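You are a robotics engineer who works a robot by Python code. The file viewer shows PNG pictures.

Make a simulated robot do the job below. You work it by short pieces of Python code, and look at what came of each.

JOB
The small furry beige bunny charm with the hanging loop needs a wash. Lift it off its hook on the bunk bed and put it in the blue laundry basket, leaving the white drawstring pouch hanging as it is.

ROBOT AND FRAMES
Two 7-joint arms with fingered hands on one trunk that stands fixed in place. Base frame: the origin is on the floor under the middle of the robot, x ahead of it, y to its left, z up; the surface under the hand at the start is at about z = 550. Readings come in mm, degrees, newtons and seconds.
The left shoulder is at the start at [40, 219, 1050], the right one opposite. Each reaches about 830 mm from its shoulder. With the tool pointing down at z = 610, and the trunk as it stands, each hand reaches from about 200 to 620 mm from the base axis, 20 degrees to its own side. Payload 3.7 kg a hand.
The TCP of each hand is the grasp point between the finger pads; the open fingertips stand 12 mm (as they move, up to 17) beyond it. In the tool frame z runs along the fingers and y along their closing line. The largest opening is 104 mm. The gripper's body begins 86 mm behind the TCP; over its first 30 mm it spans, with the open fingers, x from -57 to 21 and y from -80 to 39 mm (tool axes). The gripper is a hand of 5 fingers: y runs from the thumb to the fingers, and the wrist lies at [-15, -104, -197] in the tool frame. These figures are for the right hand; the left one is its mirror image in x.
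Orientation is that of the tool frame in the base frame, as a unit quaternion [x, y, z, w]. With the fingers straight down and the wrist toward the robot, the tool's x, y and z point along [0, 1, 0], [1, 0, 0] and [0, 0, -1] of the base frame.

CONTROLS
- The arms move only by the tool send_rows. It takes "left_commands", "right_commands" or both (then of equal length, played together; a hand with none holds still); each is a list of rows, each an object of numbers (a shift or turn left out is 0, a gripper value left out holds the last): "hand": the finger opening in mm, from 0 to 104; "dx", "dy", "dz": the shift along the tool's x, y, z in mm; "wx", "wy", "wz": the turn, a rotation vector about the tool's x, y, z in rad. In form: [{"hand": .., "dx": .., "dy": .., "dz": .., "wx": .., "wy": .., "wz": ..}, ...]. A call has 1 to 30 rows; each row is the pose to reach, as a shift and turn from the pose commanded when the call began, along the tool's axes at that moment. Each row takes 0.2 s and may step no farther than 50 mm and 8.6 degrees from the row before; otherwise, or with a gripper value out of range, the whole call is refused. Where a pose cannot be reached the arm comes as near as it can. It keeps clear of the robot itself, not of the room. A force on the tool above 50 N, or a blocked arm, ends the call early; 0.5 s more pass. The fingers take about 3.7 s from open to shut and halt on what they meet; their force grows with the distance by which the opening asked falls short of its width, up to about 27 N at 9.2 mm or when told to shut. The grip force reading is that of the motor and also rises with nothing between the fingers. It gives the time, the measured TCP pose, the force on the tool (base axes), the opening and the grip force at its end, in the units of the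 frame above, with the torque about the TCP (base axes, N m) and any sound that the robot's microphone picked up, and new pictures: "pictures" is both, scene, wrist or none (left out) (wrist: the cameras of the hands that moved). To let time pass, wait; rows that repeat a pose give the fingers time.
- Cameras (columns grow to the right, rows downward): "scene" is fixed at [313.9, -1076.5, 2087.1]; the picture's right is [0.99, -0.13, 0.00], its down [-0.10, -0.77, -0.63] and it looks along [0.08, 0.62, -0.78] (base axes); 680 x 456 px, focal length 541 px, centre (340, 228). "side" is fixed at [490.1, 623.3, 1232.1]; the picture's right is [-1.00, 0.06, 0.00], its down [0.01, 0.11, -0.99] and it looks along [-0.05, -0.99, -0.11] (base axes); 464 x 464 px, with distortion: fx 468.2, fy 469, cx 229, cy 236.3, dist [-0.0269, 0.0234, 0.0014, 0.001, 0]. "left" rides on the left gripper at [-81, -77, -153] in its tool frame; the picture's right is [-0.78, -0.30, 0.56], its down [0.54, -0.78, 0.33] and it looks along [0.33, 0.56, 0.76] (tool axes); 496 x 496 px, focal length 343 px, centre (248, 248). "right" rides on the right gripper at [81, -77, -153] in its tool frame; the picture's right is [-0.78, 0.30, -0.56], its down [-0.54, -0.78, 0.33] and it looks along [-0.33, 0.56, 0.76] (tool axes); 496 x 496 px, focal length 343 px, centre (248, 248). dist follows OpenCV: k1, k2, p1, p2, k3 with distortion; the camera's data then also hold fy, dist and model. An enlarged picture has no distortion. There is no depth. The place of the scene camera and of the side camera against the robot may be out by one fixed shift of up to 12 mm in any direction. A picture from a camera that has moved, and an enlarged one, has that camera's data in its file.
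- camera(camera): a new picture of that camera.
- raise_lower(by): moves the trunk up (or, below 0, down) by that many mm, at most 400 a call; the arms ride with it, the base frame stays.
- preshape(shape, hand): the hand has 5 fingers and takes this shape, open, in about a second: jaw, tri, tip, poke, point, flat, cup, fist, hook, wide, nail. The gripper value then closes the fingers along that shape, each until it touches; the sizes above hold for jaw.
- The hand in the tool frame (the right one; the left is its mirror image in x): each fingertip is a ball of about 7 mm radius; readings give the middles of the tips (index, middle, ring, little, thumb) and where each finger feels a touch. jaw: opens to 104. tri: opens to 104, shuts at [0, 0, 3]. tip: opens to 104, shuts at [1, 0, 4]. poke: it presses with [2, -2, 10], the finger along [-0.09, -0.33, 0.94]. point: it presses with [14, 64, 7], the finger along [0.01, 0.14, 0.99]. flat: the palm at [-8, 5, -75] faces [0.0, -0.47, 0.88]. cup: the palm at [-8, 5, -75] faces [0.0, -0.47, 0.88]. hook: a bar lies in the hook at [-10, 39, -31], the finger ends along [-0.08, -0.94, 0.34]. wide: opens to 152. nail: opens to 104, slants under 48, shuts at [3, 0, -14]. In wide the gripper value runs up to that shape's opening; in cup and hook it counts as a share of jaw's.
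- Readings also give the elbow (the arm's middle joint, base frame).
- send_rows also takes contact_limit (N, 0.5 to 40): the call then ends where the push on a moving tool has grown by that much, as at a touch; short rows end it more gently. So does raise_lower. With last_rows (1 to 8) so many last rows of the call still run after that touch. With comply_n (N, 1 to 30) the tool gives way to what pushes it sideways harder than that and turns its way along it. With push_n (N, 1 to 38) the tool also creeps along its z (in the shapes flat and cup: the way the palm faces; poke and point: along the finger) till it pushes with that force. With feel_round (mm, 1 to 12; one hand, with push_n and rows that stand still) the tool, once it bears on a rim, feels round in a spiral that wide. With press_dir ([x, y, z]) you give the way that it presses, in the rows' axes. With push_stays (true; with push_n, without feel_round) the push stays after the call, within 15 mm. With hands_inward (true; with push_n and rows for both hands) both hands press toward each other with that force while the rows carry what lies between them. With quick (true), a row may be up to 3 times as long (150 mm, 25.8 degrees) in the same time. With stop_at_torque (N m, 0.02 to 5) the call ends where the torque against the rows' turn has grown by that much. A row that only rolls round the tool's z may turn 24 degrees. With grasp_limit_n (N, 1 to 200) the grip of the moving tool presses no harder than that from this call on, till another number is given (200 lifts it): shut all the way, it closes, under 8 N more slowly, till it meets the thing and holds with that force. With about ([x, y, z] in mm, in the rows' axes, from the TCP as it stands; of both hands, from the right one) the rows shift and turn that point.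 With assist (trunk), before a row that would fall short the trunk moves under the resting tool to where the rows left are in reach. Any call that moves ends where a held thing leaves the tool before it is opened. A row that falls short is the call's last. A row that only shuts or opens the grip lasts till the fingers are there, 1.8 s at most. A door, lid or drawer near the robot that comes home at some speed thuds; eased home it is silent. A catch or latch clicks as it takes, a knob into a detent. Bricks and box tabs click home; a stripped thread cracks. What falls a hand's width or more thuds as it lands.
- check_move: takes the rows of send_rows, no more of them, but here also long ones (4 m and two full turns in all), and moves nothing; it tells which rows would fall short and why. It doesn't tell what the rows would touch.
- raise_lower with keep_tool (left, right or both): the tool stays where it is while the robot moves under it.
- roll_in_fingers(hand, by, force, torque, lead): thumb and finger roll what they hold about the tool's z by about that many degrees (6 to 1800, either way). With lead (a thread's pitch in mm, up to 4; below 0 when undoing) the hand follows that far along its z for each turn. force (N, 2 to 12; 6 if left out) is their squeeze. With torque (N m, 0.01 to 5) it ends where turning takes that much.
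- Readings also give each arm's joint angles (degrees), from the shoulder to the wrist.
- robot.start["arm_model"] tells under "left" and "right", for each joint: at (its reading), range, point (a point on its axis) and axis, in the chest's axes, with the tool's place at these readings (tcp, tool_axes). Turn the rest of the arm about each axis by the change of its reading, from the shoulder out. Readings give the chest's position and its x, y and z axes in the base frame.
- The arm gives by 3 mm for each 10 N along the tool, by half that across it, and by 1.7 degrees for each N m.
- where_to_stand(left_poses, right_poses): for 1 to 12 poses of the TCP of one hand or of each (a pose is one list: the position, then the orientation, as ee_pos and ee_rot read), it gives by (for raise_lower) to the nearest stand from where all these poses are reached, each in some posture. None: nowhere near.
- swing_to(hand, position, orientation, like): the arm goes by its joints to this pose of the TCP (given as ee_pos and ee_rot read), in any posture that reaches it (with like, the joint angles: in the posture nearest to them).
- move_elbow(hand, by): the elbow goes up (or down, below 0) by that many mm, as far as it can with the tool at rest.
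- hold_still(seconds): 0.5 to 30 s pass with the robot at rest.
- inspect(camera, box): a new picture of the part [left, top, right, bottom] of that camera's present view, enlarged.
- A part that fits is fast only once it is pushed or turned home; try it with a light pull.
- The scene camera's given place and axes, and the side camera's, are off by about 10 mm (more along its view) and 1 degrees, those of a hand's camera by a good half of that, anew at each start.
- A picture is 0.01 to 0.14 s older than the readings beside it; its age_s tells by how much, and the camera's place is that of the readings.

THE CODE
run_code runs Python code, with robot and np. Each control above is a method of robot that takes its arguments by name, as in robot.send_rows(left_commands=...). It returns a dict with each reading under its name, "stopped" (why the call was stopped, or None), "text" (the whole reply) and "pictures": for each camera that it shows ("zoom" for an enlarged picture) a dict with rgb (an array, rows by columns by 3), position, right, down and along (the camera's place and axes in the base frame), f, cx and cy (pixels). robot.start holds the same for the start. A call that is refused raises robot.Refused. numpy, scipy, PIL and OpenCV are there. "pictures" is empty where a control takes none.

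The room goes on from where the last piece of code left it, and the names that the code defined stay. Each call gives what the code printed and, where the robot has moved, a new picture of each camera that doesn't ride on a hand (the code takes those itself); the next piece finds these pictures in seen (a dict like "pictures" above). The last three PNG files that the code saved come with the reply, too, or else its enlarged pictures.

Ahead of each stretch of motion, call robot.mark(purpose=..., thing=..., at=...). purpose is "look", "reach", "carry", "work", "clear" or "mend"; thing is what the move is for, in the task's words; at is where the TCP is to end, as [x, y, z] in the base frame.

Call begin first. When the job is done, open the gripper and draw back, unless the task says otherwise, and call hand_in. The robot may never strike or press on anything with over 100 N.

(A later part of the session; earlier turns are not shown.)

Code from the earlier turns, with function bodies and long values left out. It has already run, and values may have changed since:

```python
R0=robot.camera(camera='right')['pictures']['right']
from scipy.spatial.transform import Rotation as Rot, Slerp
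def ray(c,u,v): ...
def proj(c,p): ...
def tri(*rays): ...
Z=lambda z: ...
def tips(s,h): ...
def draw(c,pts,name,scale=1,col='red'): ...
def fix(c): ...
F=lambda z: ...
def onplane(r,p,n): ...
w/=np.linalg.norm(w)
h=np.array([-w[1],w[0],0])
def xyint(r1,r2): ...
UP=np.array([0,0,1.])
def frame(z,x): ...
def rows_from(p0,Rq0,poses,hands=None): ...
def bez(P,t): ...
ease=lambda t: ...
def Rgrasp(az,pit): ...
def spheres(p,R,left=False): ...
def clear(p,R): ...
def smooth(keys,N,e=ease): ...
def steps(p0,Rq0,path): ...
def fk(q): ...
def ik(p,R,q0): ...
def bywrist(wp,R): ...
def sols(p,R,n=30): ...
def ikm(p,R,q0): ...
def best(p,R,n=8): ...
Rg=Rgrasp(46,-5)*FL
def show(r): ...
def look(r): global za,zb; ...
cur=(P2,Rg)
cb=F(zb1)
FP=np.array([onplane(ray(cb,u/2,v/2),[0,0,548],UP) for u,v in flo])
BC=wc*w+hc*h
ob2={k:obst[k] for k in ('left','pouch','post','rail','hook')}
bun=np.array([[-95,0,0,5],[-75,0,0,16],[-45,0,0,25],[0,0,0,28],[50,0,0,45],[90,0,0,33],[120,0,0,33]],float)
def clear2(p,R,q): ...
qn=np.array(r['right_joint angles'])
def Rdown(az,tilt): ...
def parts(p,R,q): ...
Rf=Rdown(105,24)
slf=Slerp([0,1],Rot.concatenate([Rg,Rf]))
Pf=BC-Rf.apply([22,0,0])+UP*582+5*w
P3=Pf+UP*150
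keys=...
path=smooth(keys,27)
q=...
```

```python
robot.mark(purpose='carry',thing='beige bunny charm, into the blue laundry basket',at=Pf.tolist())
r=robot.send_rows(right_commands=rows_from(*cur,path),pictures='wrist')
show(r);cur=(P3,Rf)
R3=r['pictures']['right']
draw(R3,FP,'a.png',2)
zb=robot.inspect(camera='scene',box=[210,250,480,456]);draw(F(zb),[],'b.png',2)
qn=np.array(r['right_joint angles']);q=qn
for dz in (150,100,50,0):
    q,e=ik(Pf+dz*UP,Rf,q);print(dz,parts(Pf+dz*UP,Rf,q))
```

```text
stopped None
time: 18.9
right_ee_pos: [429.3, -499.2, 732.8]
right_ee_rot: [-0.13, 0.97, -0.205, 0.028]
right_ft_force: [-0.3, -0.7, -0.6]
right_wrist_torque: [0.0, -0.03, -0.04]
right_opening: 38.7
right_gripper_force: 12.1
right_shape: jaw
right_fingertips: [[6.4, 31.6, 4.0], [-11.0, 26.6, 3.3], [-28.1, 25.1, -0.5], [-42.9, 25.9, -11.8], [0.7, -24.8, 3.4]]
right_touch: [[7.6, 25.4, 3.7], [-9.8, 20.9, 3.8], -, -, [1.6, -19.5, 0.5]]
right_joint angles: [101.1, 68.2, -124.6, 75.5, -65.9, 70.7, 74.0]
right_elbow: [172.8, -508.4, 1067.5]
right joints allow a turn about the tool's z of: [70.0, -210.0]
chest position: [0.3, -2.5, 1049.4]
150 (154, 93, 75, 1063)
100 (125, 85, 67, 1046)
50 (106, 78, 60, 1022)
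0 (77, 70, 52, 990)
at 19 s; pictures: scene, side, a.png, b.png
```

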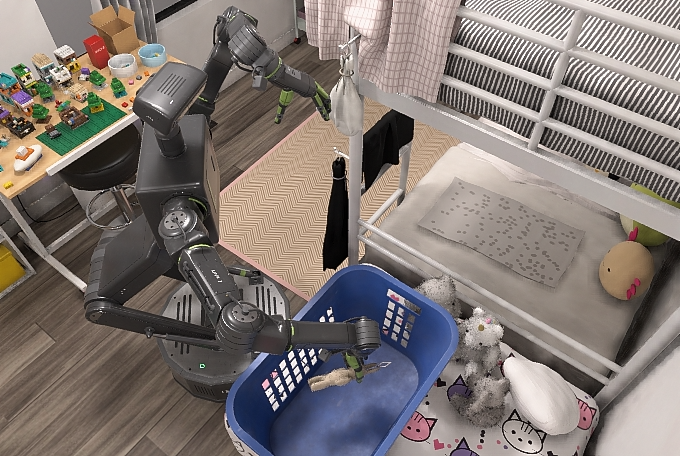

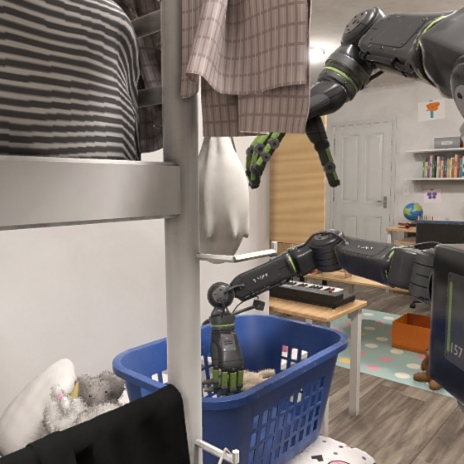

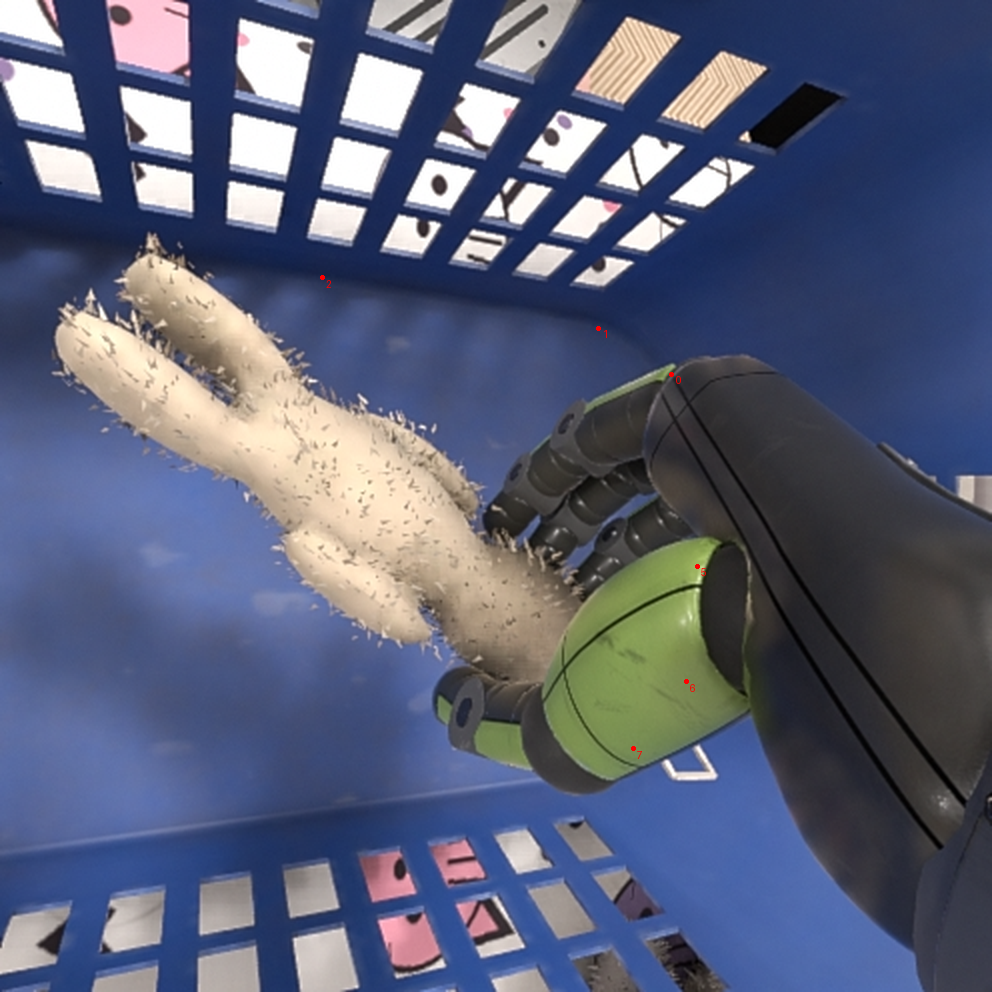

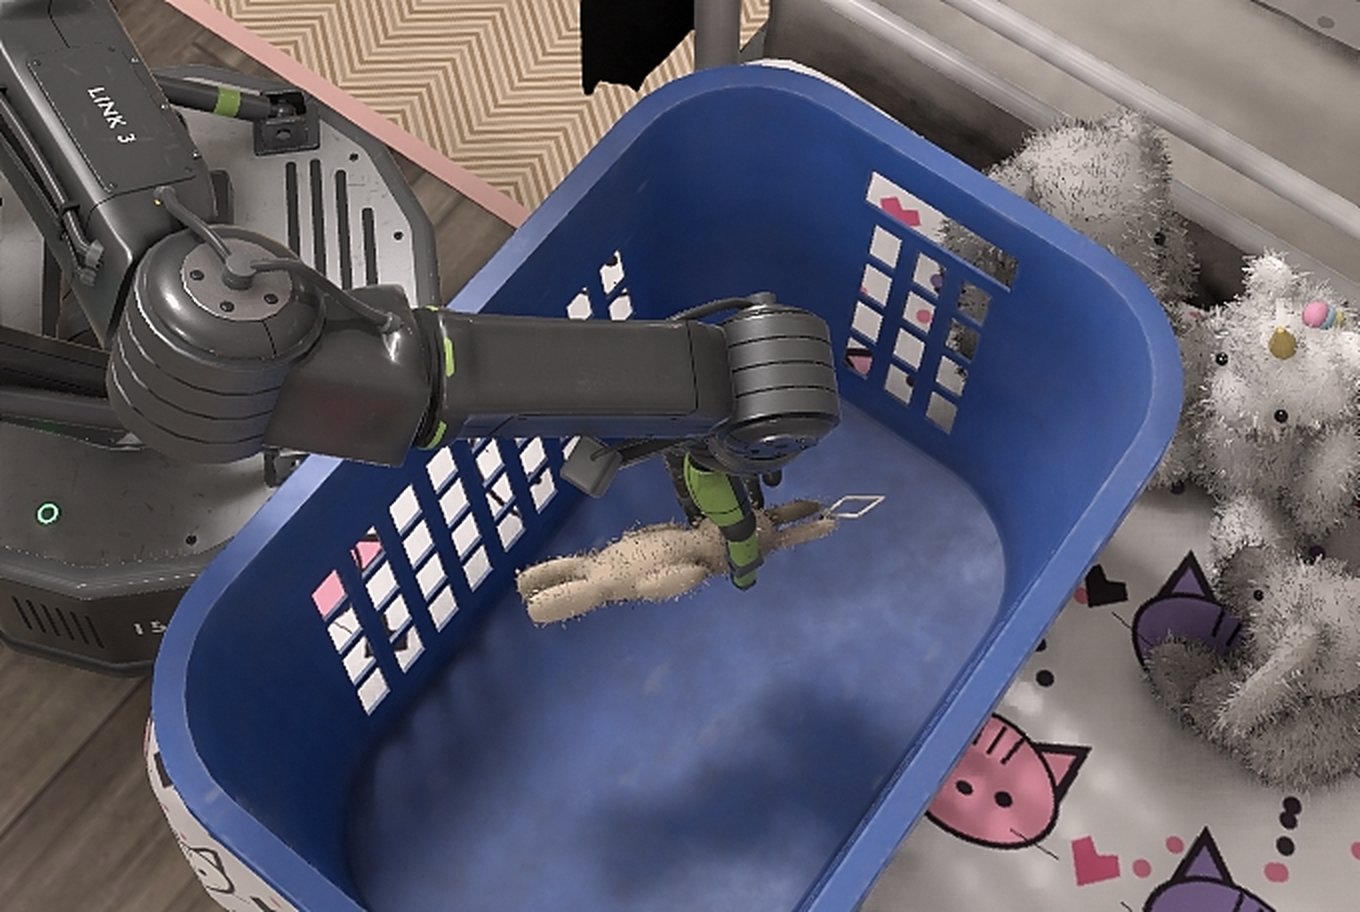

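```python
print(tri(ray(cb,598/2,545/2),ray(R3,398/2,343/2)),tri(ray(cb,653/2,680/2),ray(R3,278/2,603/2)))
print(tri(ray(R0,307/2,623/2),ray(R3,398/2,343/2)),tri(ray(R0,330/2,705/2),ray(R3,278/2,603/2)))
print(Rf.apply([[5.5,48.4,6.4],[-10.5,49.4,4.1],[-27.4,50.5,0]]))
```

```text
(array([ 360.424, -416.163,  574.135]), [2.9, 2.9]) (array([ 390.605, -538.872,  652.034]), [6.3, 6.3])
(array([ 389.46 , -427.858,  673.218]), [39.4, 39.4]) (array([ 432.554, -548.324,  417.305]), [6.9, 6.9])
[[-16.083  38.771 -25.533]
 [ -1.106  44.698 -23.838]
 [ 14.526  51.654 -20.54 ]]
at 19 s; pictures: none, as the robot has not moved
```

```python
for zz in (530,545,560,575):
    f=lambda c,pts:[round(float(onplane(ray(c,u/2,v/2),[0,0,zz],UP)@w)) for u,v in pts]
    print(zz,'near',f(R3,[(210,250),(580,315)]),f(cb,[(520,570),(380,740)]),'far',f(R3,[(0,853),(540,782)]),f(R0,[(402,575),(458,732)]))
print(tri(ray(cb,630/2,402/2),ray(R3,571/2,286/2)),tri(ray(R0,414/2,549/2),ray(R3,582/2,817/2)))
```

```text
530 near [-501, -506] [-506, -506] far [-786, -792] [-801, -801]
545 near [-505, -511] [-511, -510] far [-779, -785] [-792, -792]
560 near [-510, -515] [-515, -515] far [-773, -778] [-784, -784]
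575 near [-515, -520] [-520, -519] far [-766, -771] [-775, -775]
(array([ 398.121, -297.529,  539.603]), [0.4, 0.4]) (array([ 610.239, -511.152,  584.822]), [5.1, 5.1])
at 19 s; pictures: none, as the robot has not moved
```

```python
P4=Pf.copy();P4[2]=612
path=[(P3+(P4-P3)*ease((i+1)/7),Rf) for i in range(7)]
r=robot.send_rows(right_commands=rows_from(*cur,path));cur=(P4,Rf)
print(r['stopped'],r['right_ft_force'],r['right_elbow'])
if r['stopped'] is None and np.linalg.norm(r['right_ft_force'])<4 and r['right_elbow'][2]>950:
    P5=Pf.copy();P5[2]=586
    r=robot.send_rows(right_commands=rows_from(*cur,[(P4+(P5-P4)*(i+1)/6,Rf) for i in range(6)]),contact_limit=3,pictures='wrist');cur=(P5,Rf)
    draw(r['pictures']['right'],[],'a.png',2)
show(r)
zb=robot.inspect(camera='scene',box=[280,340,420,440]);draw(F(zb),[],'b.png',2)
```

```text
None [1.2, -0.5, -0.5] [210.4, -484.9, 1012.7]
stopped None
time: 22.2
right_ee_pos: [429.1, -499.4, 585.7]
right_ee_rot: [-0.128, 0.97, -0.205, 0.027]
right_ft_force: [-0.3, -0.1, 0.2]
right_wrist_torque: [-0.01, -0.02, 0.01]
right_opening: 38.7
right_gripper_force: 11.7
right_shape: jaw
right_fingertips: [[6.4, 31.6, 4.0], [-11.0, 26.6, 3.3], [-28.1, 25.1, -0.5], [-42.9, 25.9, -11.8], [0.7, -24.8, 3.4]]
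right_touch: [[6.2, 25.5, 4.6], [-10.4, 21.7, 4.4], -, -, [0.8, -19.6, -0.3]]
right_joint angles: [76.1, 56.9, -121.1, 57.9, -56.3, 55.2, 62.0]
right_elbow: [218.5, -475.1, 996.8]
right joints allow a turn about the tool's z of: [50.0, -200.0]
chest position: [0.6, -2.5, 1049.4]
at 22 s; pictures: scene, side, a.png, b.png
```

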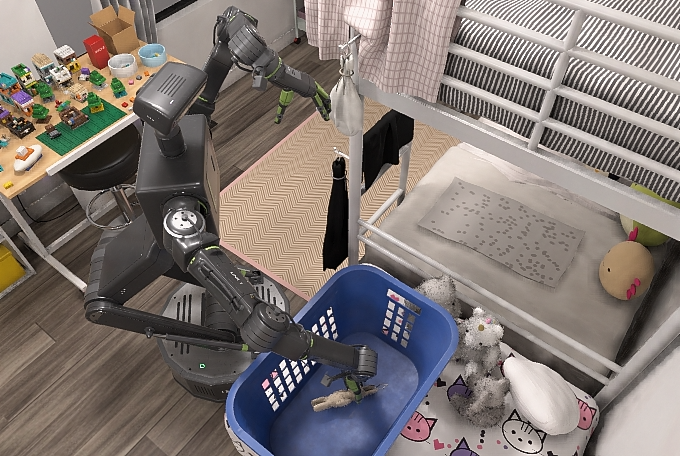

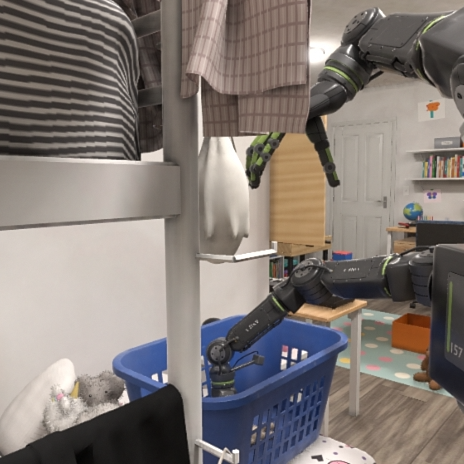

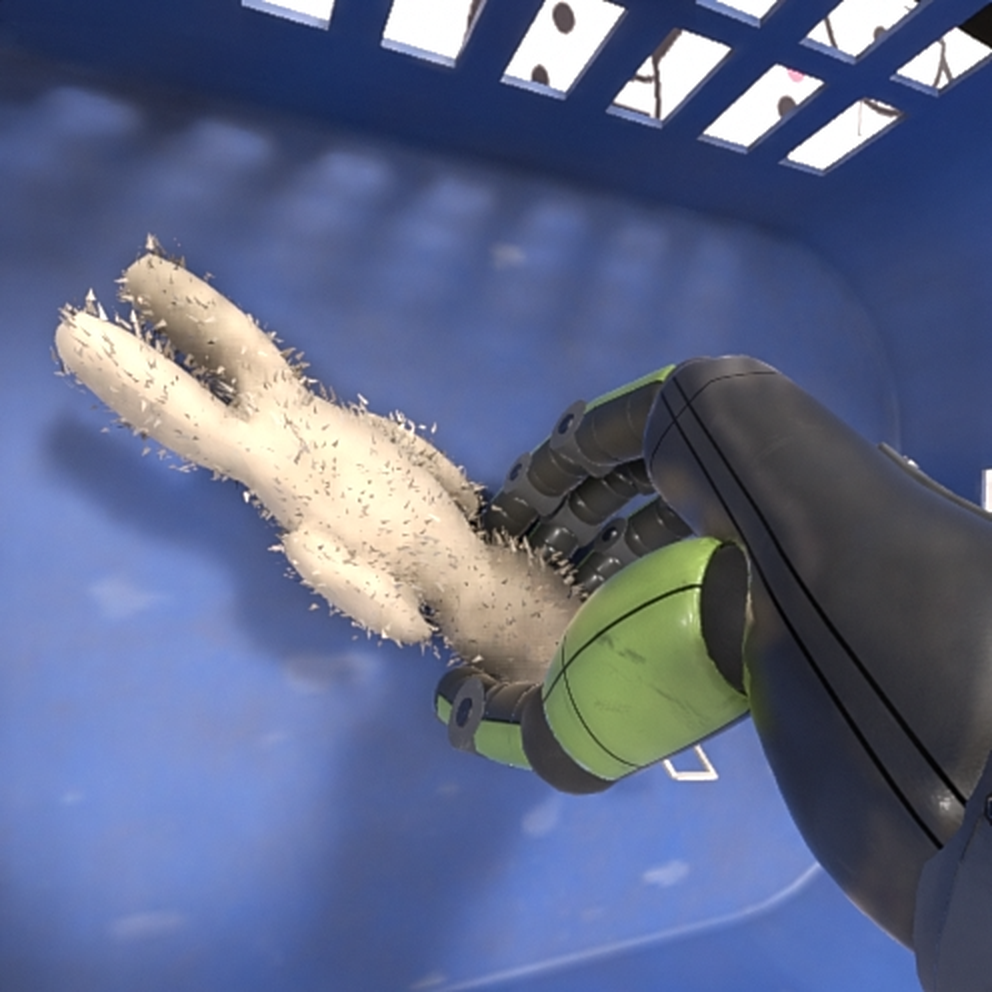

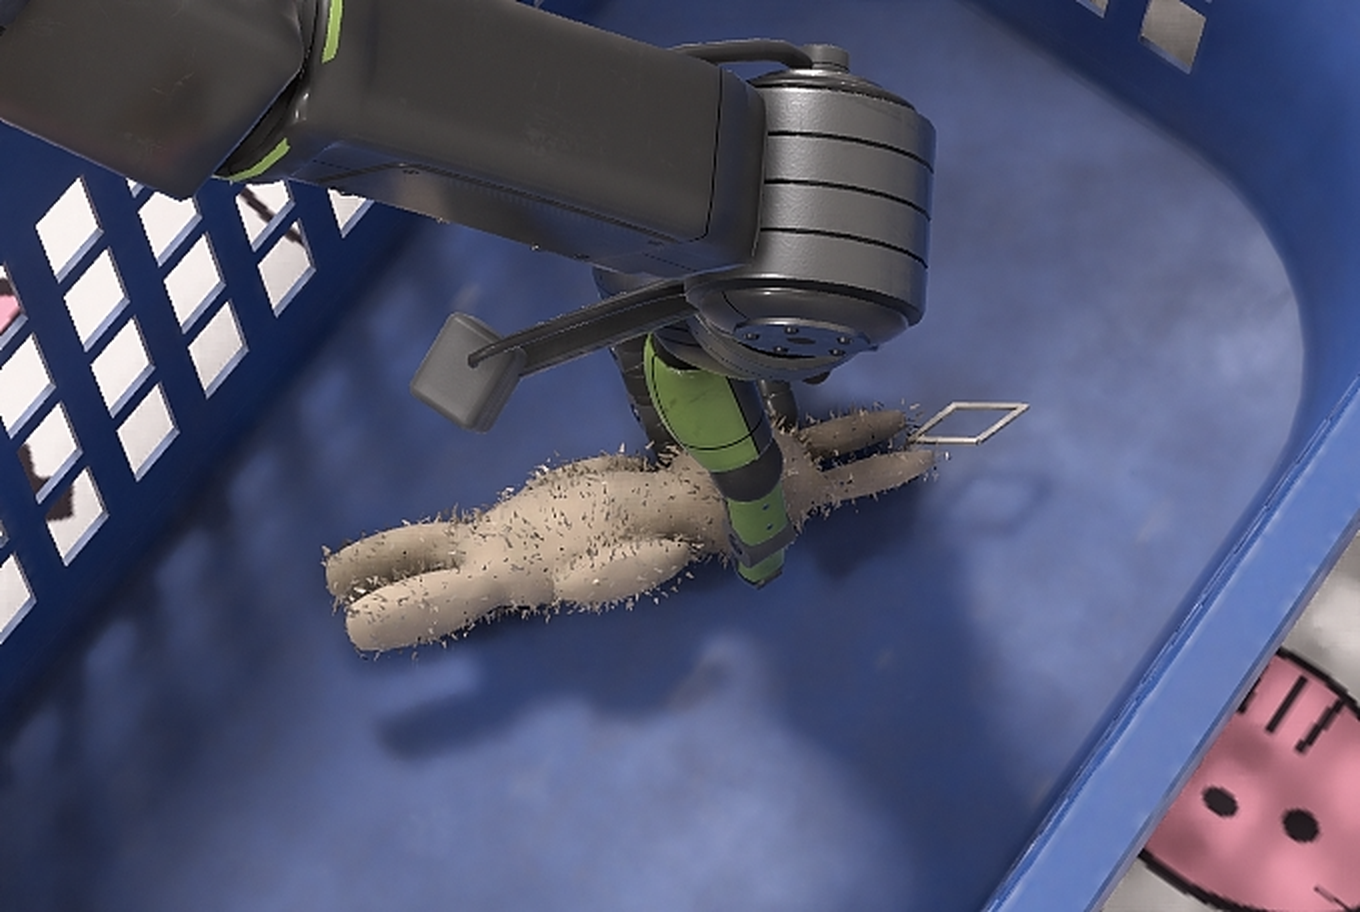

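```python
R5=r['pictures']['right']
fz=[tri(ray(R3,a/2,b/2),ray(R5,c/2,d/2))[0][2] for a,b,c,d in ((398,343,507,256),(278,603,328,672),(157,552,125,598))];print(fz)
if np.median(fz)>535:
    P6=np.array([400,-480,950.])
    robot.mark(purpose='clear',thing='beige bunny charm',at=P6.tolist())
    r=robot.send_rows(right_commands=[dict(hand=92)],pictures='wrist')
    show(r)
    draw(r['pictures']['right'],[],'a.png',2)
    zb=robot.inspect(camera='scene',box=[280,340,420,440]);draw(F(zb),[],'b.png',2)
```

```text
[np.float64(540.6184049670809), np.float64(559.0955222978725), np.float64(578.0272210721658)]
stopped None
time: 23.7
right_ee_pos: [428.8, -499.1, 586.0]
right_ee_rot: [-0.129, 0.97, -0.205, 0.029]
right_ft_force: [0.9, -1.0, 2.1]
right_mean force: [0.33, -0.05, 0.11]
right_wrist_torque: [0.01, 0.01, -0.01]
right_opening: 92.5
right_gripper_force: 0.0
right_shape: jaw
right_fingertips: [[5.8, 54.1, 3.7], [-10.7, 52.5, 3.7], [-28.3, 55.0, 0.5], [-42.9, 52.8, -17.0], [-0.6, -53.5, 3.0]]
right_touch: [-, [-7.3, 54.0, 12.1], -, -, -]
right_joint angles: [76.1, 57.0, -121.1, 58.1, -56.3, 55.2, 62.1]
right_elbow: [218.7, -474.3, 995.8]
right joints allow a turn about the tool's z of: [50.0, -200.0]
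chest position: [0.4, -2.3, 1049.4]
at 24 s; pictures: scene, side, a.png, b.png
```

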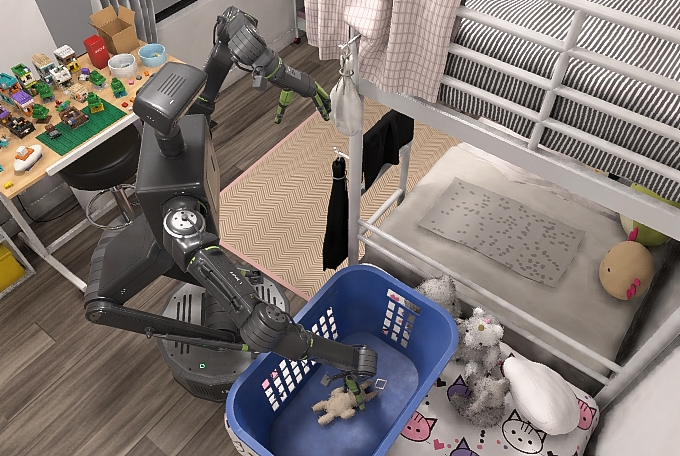

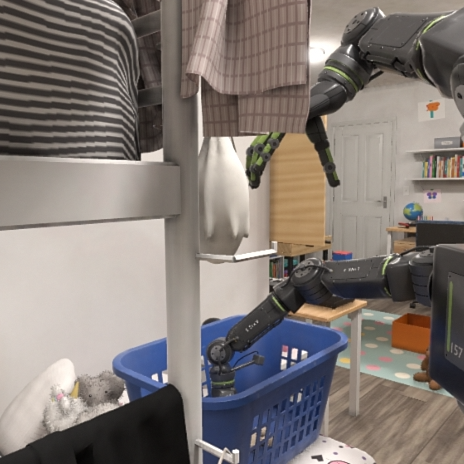

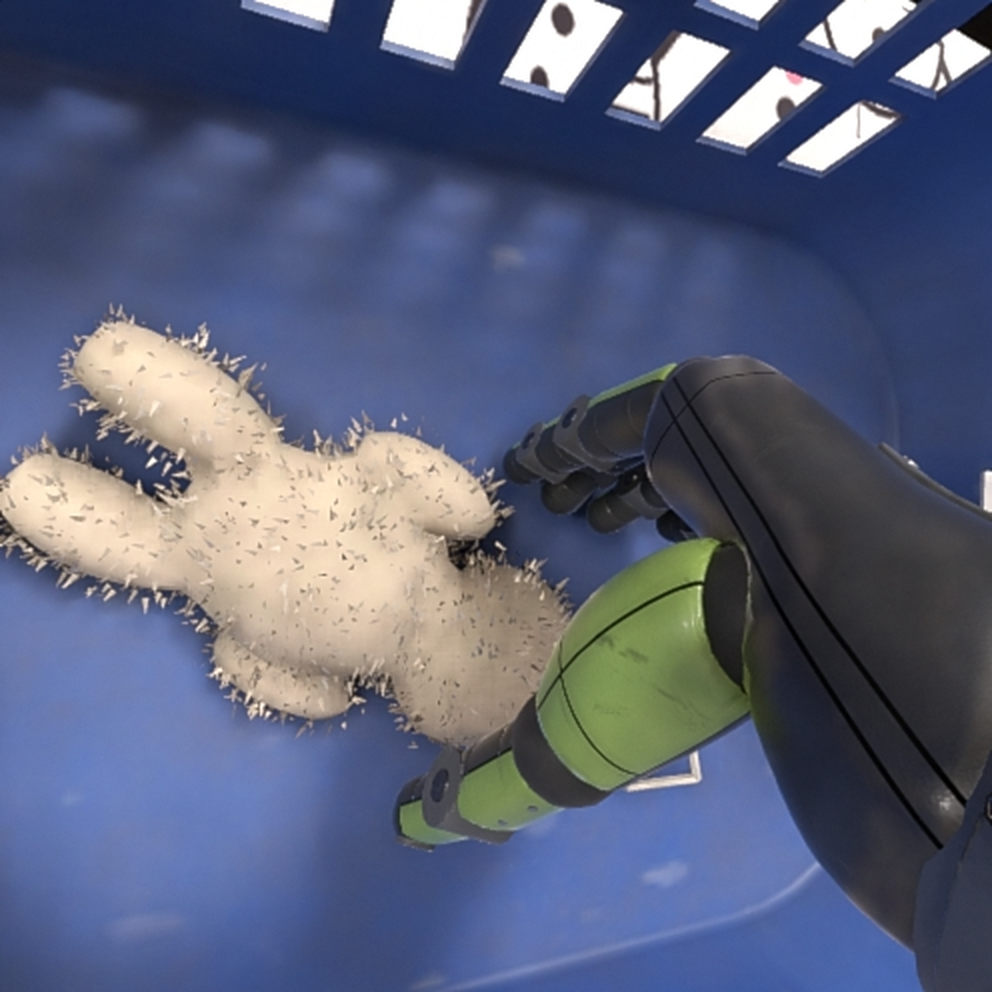

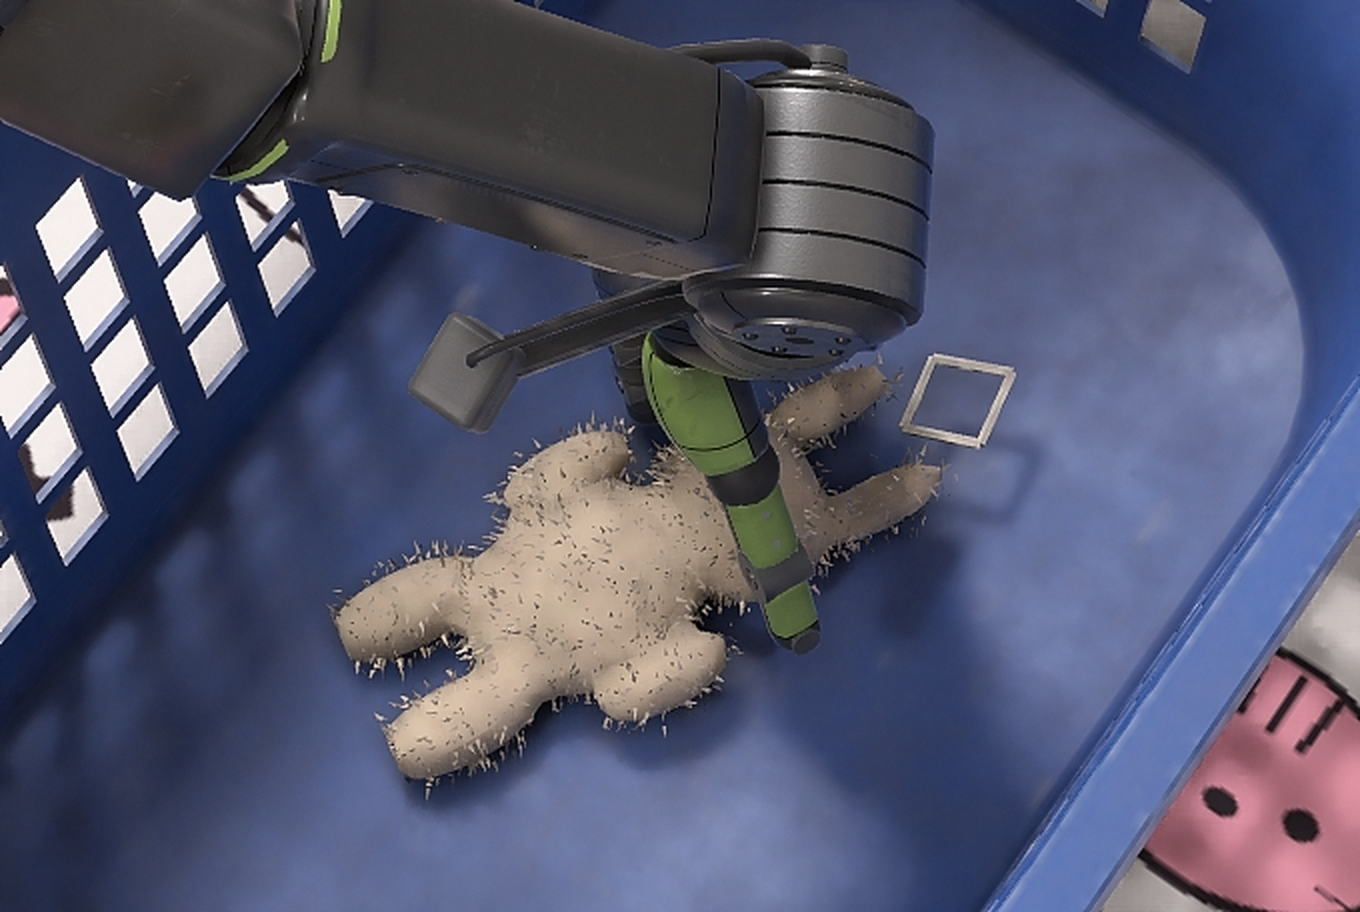

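```python
N=14
path=[(bez([P5,P5+UP*180,P6],ease((i+1)/N)),Rf) for i in range(N)]
rows=rows_from(*cur,path)
chk=robot.check_move(right_commands=rows)['text'];print(chk)
if chk.startswith('every row'):
    r=robot.send_rows(right_commands=rows,pictures='wrist');show(r)
    draw(r['pictures']['right'],[],'a.png',1.5)
    zb=robot.inspect(camera='scene',box=[210,250,480,456]);draw(F(zb),[],'b.png',2)
    zc=robot.inspect(camera='scene',box=[300,10,400,110]);draw(F(zc),[],'c.png',2)
```

```text
every row is in reach
right fingertips at the last pose, as now bent (base frame): [[382.0, -436.0, 925.0], [398.0, -432.0, 926.0], [413.0, -426.0, 927.0], [427.0, -415.0, 944.0], [413.0, -529.0, 969.0]]
stopped None
time: 27.3
right_ee_pos: [398.6, -479.6, 951.5]
right_ee_rot: [-0.129, 0.97, -0.205, 0.028]
right_ft_force: [0.4, -0.1, 0.0]
right_wrist_torque: [0.02, 0.01, -0.02]
right_opening: 91.5
right_gripper_force: 0.1
right_shape: jaw
right_fingertips: [[5.5, 53.4, 4.2], [-10.7, 52.5, 3.7], [-26.4, 54.1, 0.8], [-42.9, 52.8, -17.0], [-0.6, -53.5, 3.0]]
right_joint angles: [126.7, 73.2, -113.7, 84.3, -67.8, 103.4, 87.6]
right_elbow: [132.3, -517.2, 1109.8]
right joints allow a turn about the tool's z of: [80.0, -260.0]
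chest position: [0.1, -2.5, 1049.6]
at 27 s; pictures: scene, side, a.png, b.png, c.png
```

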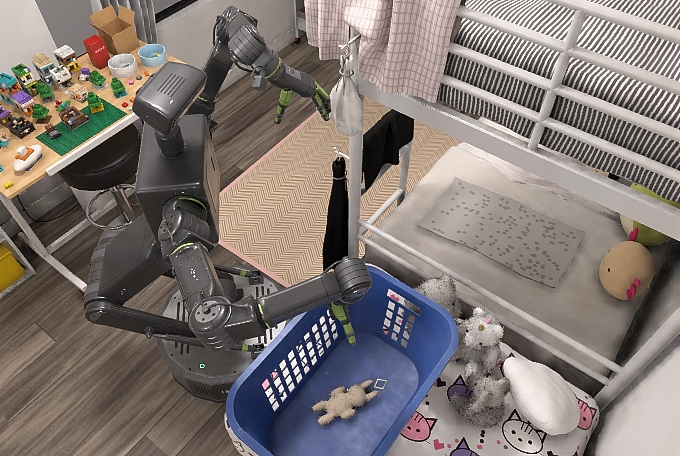

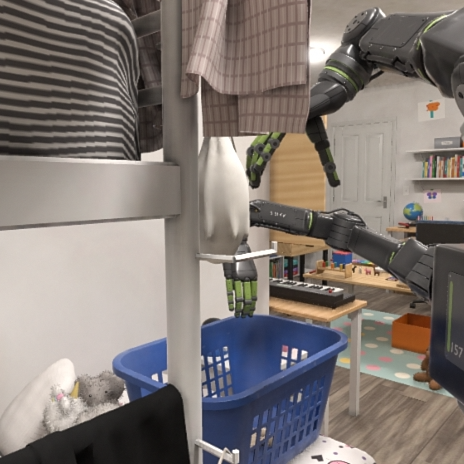

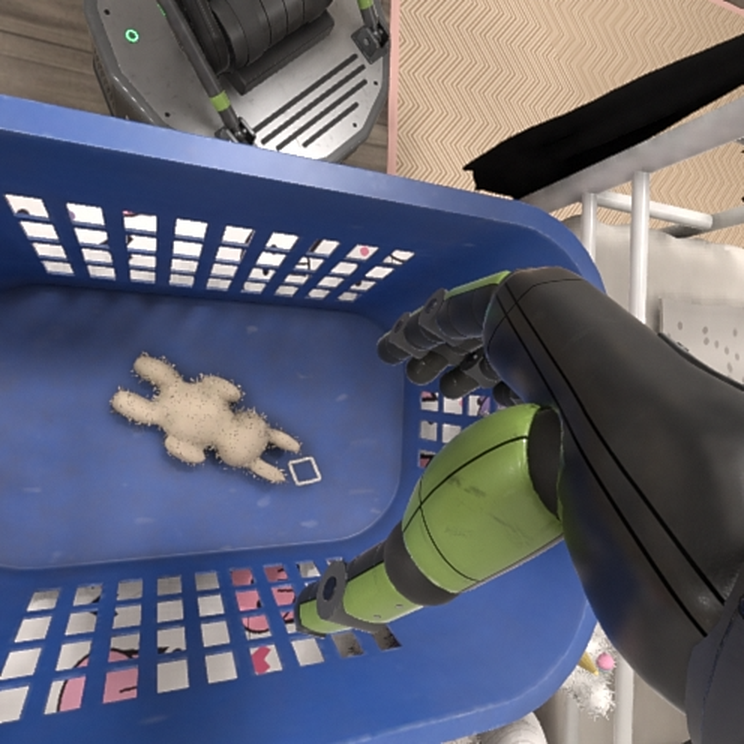

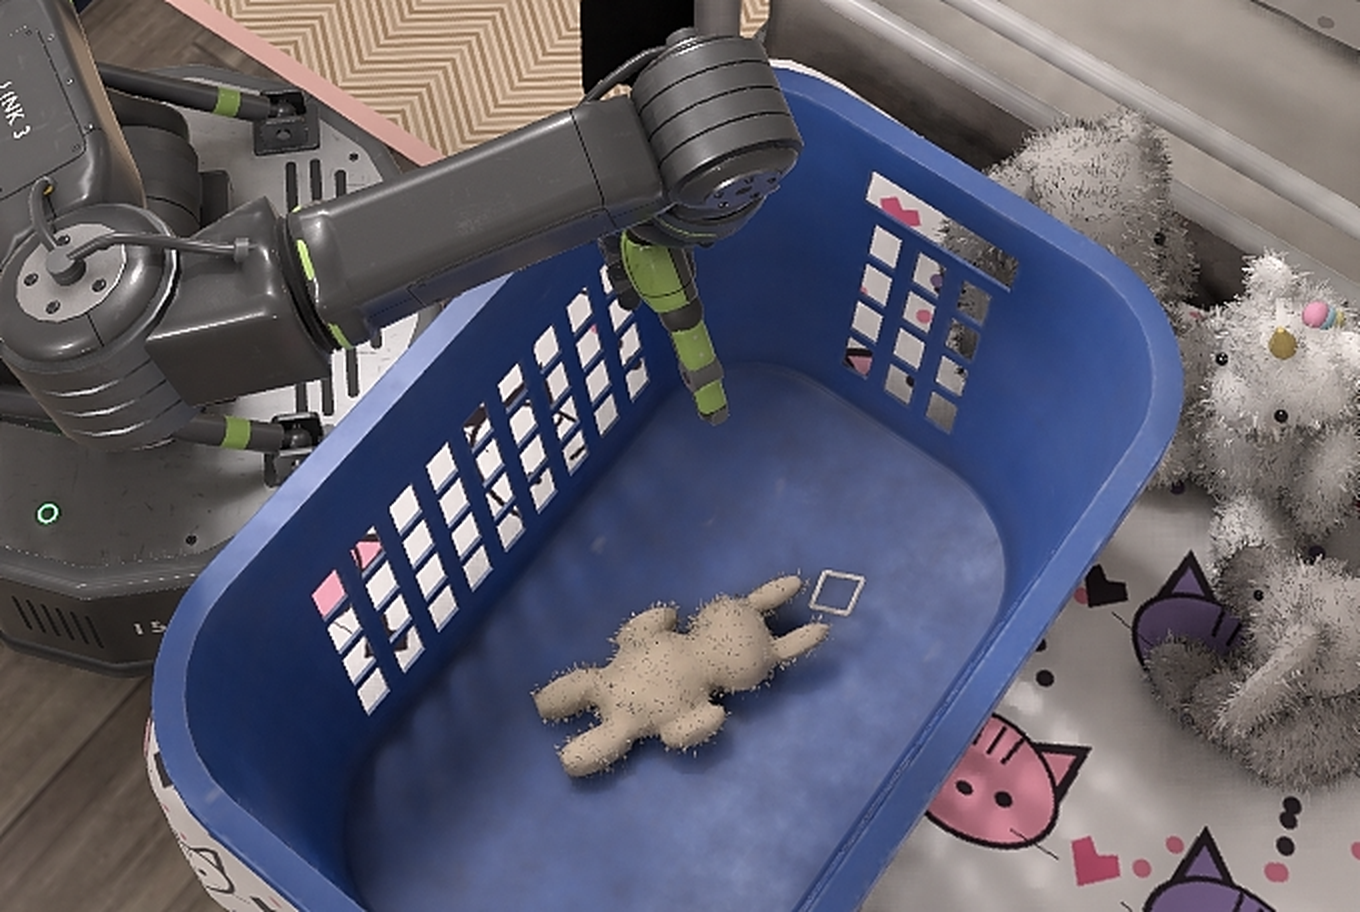

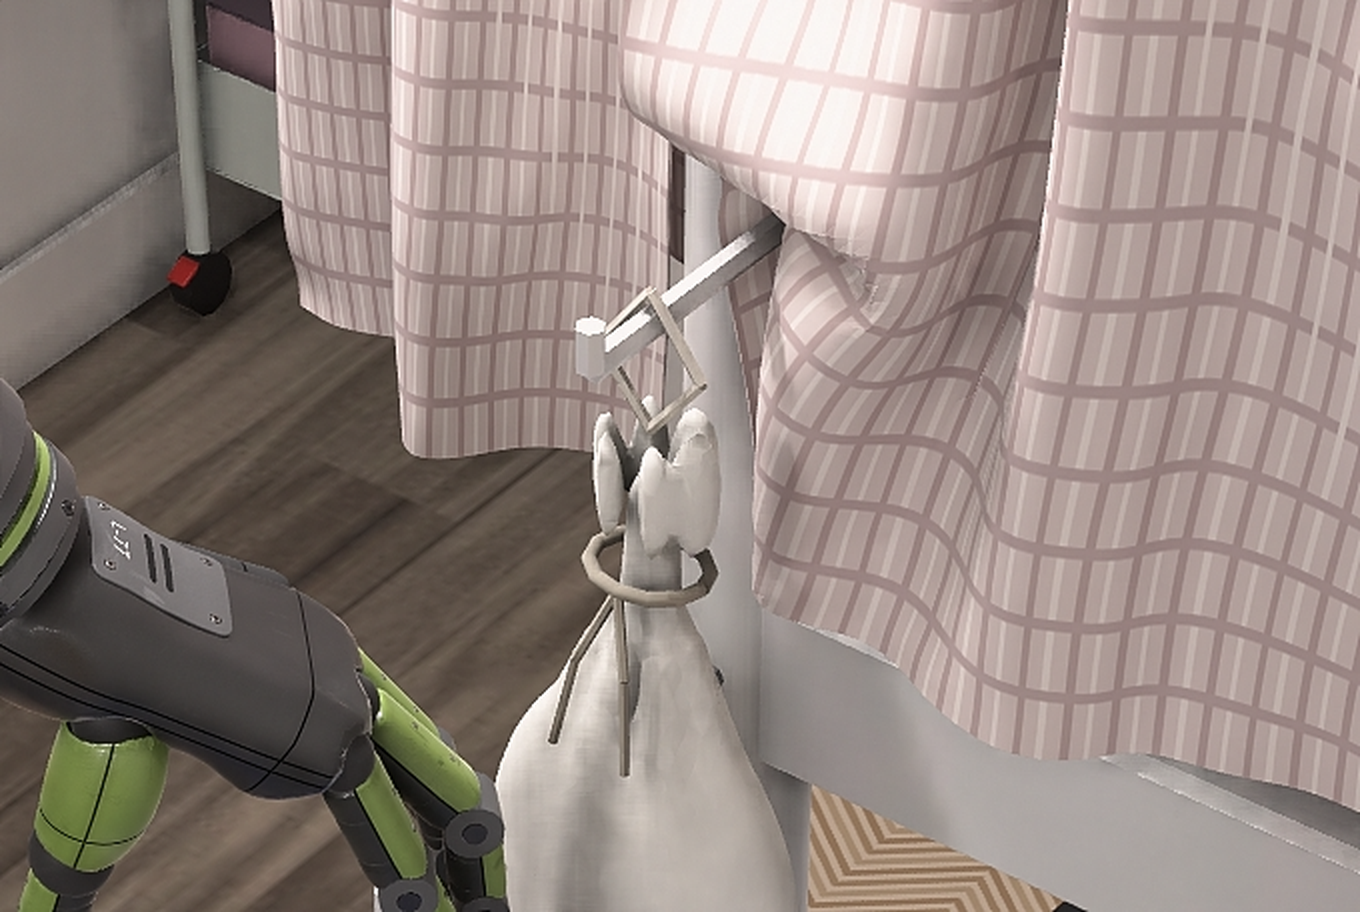

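Request:
hand_in()

```text
Handed in.
```

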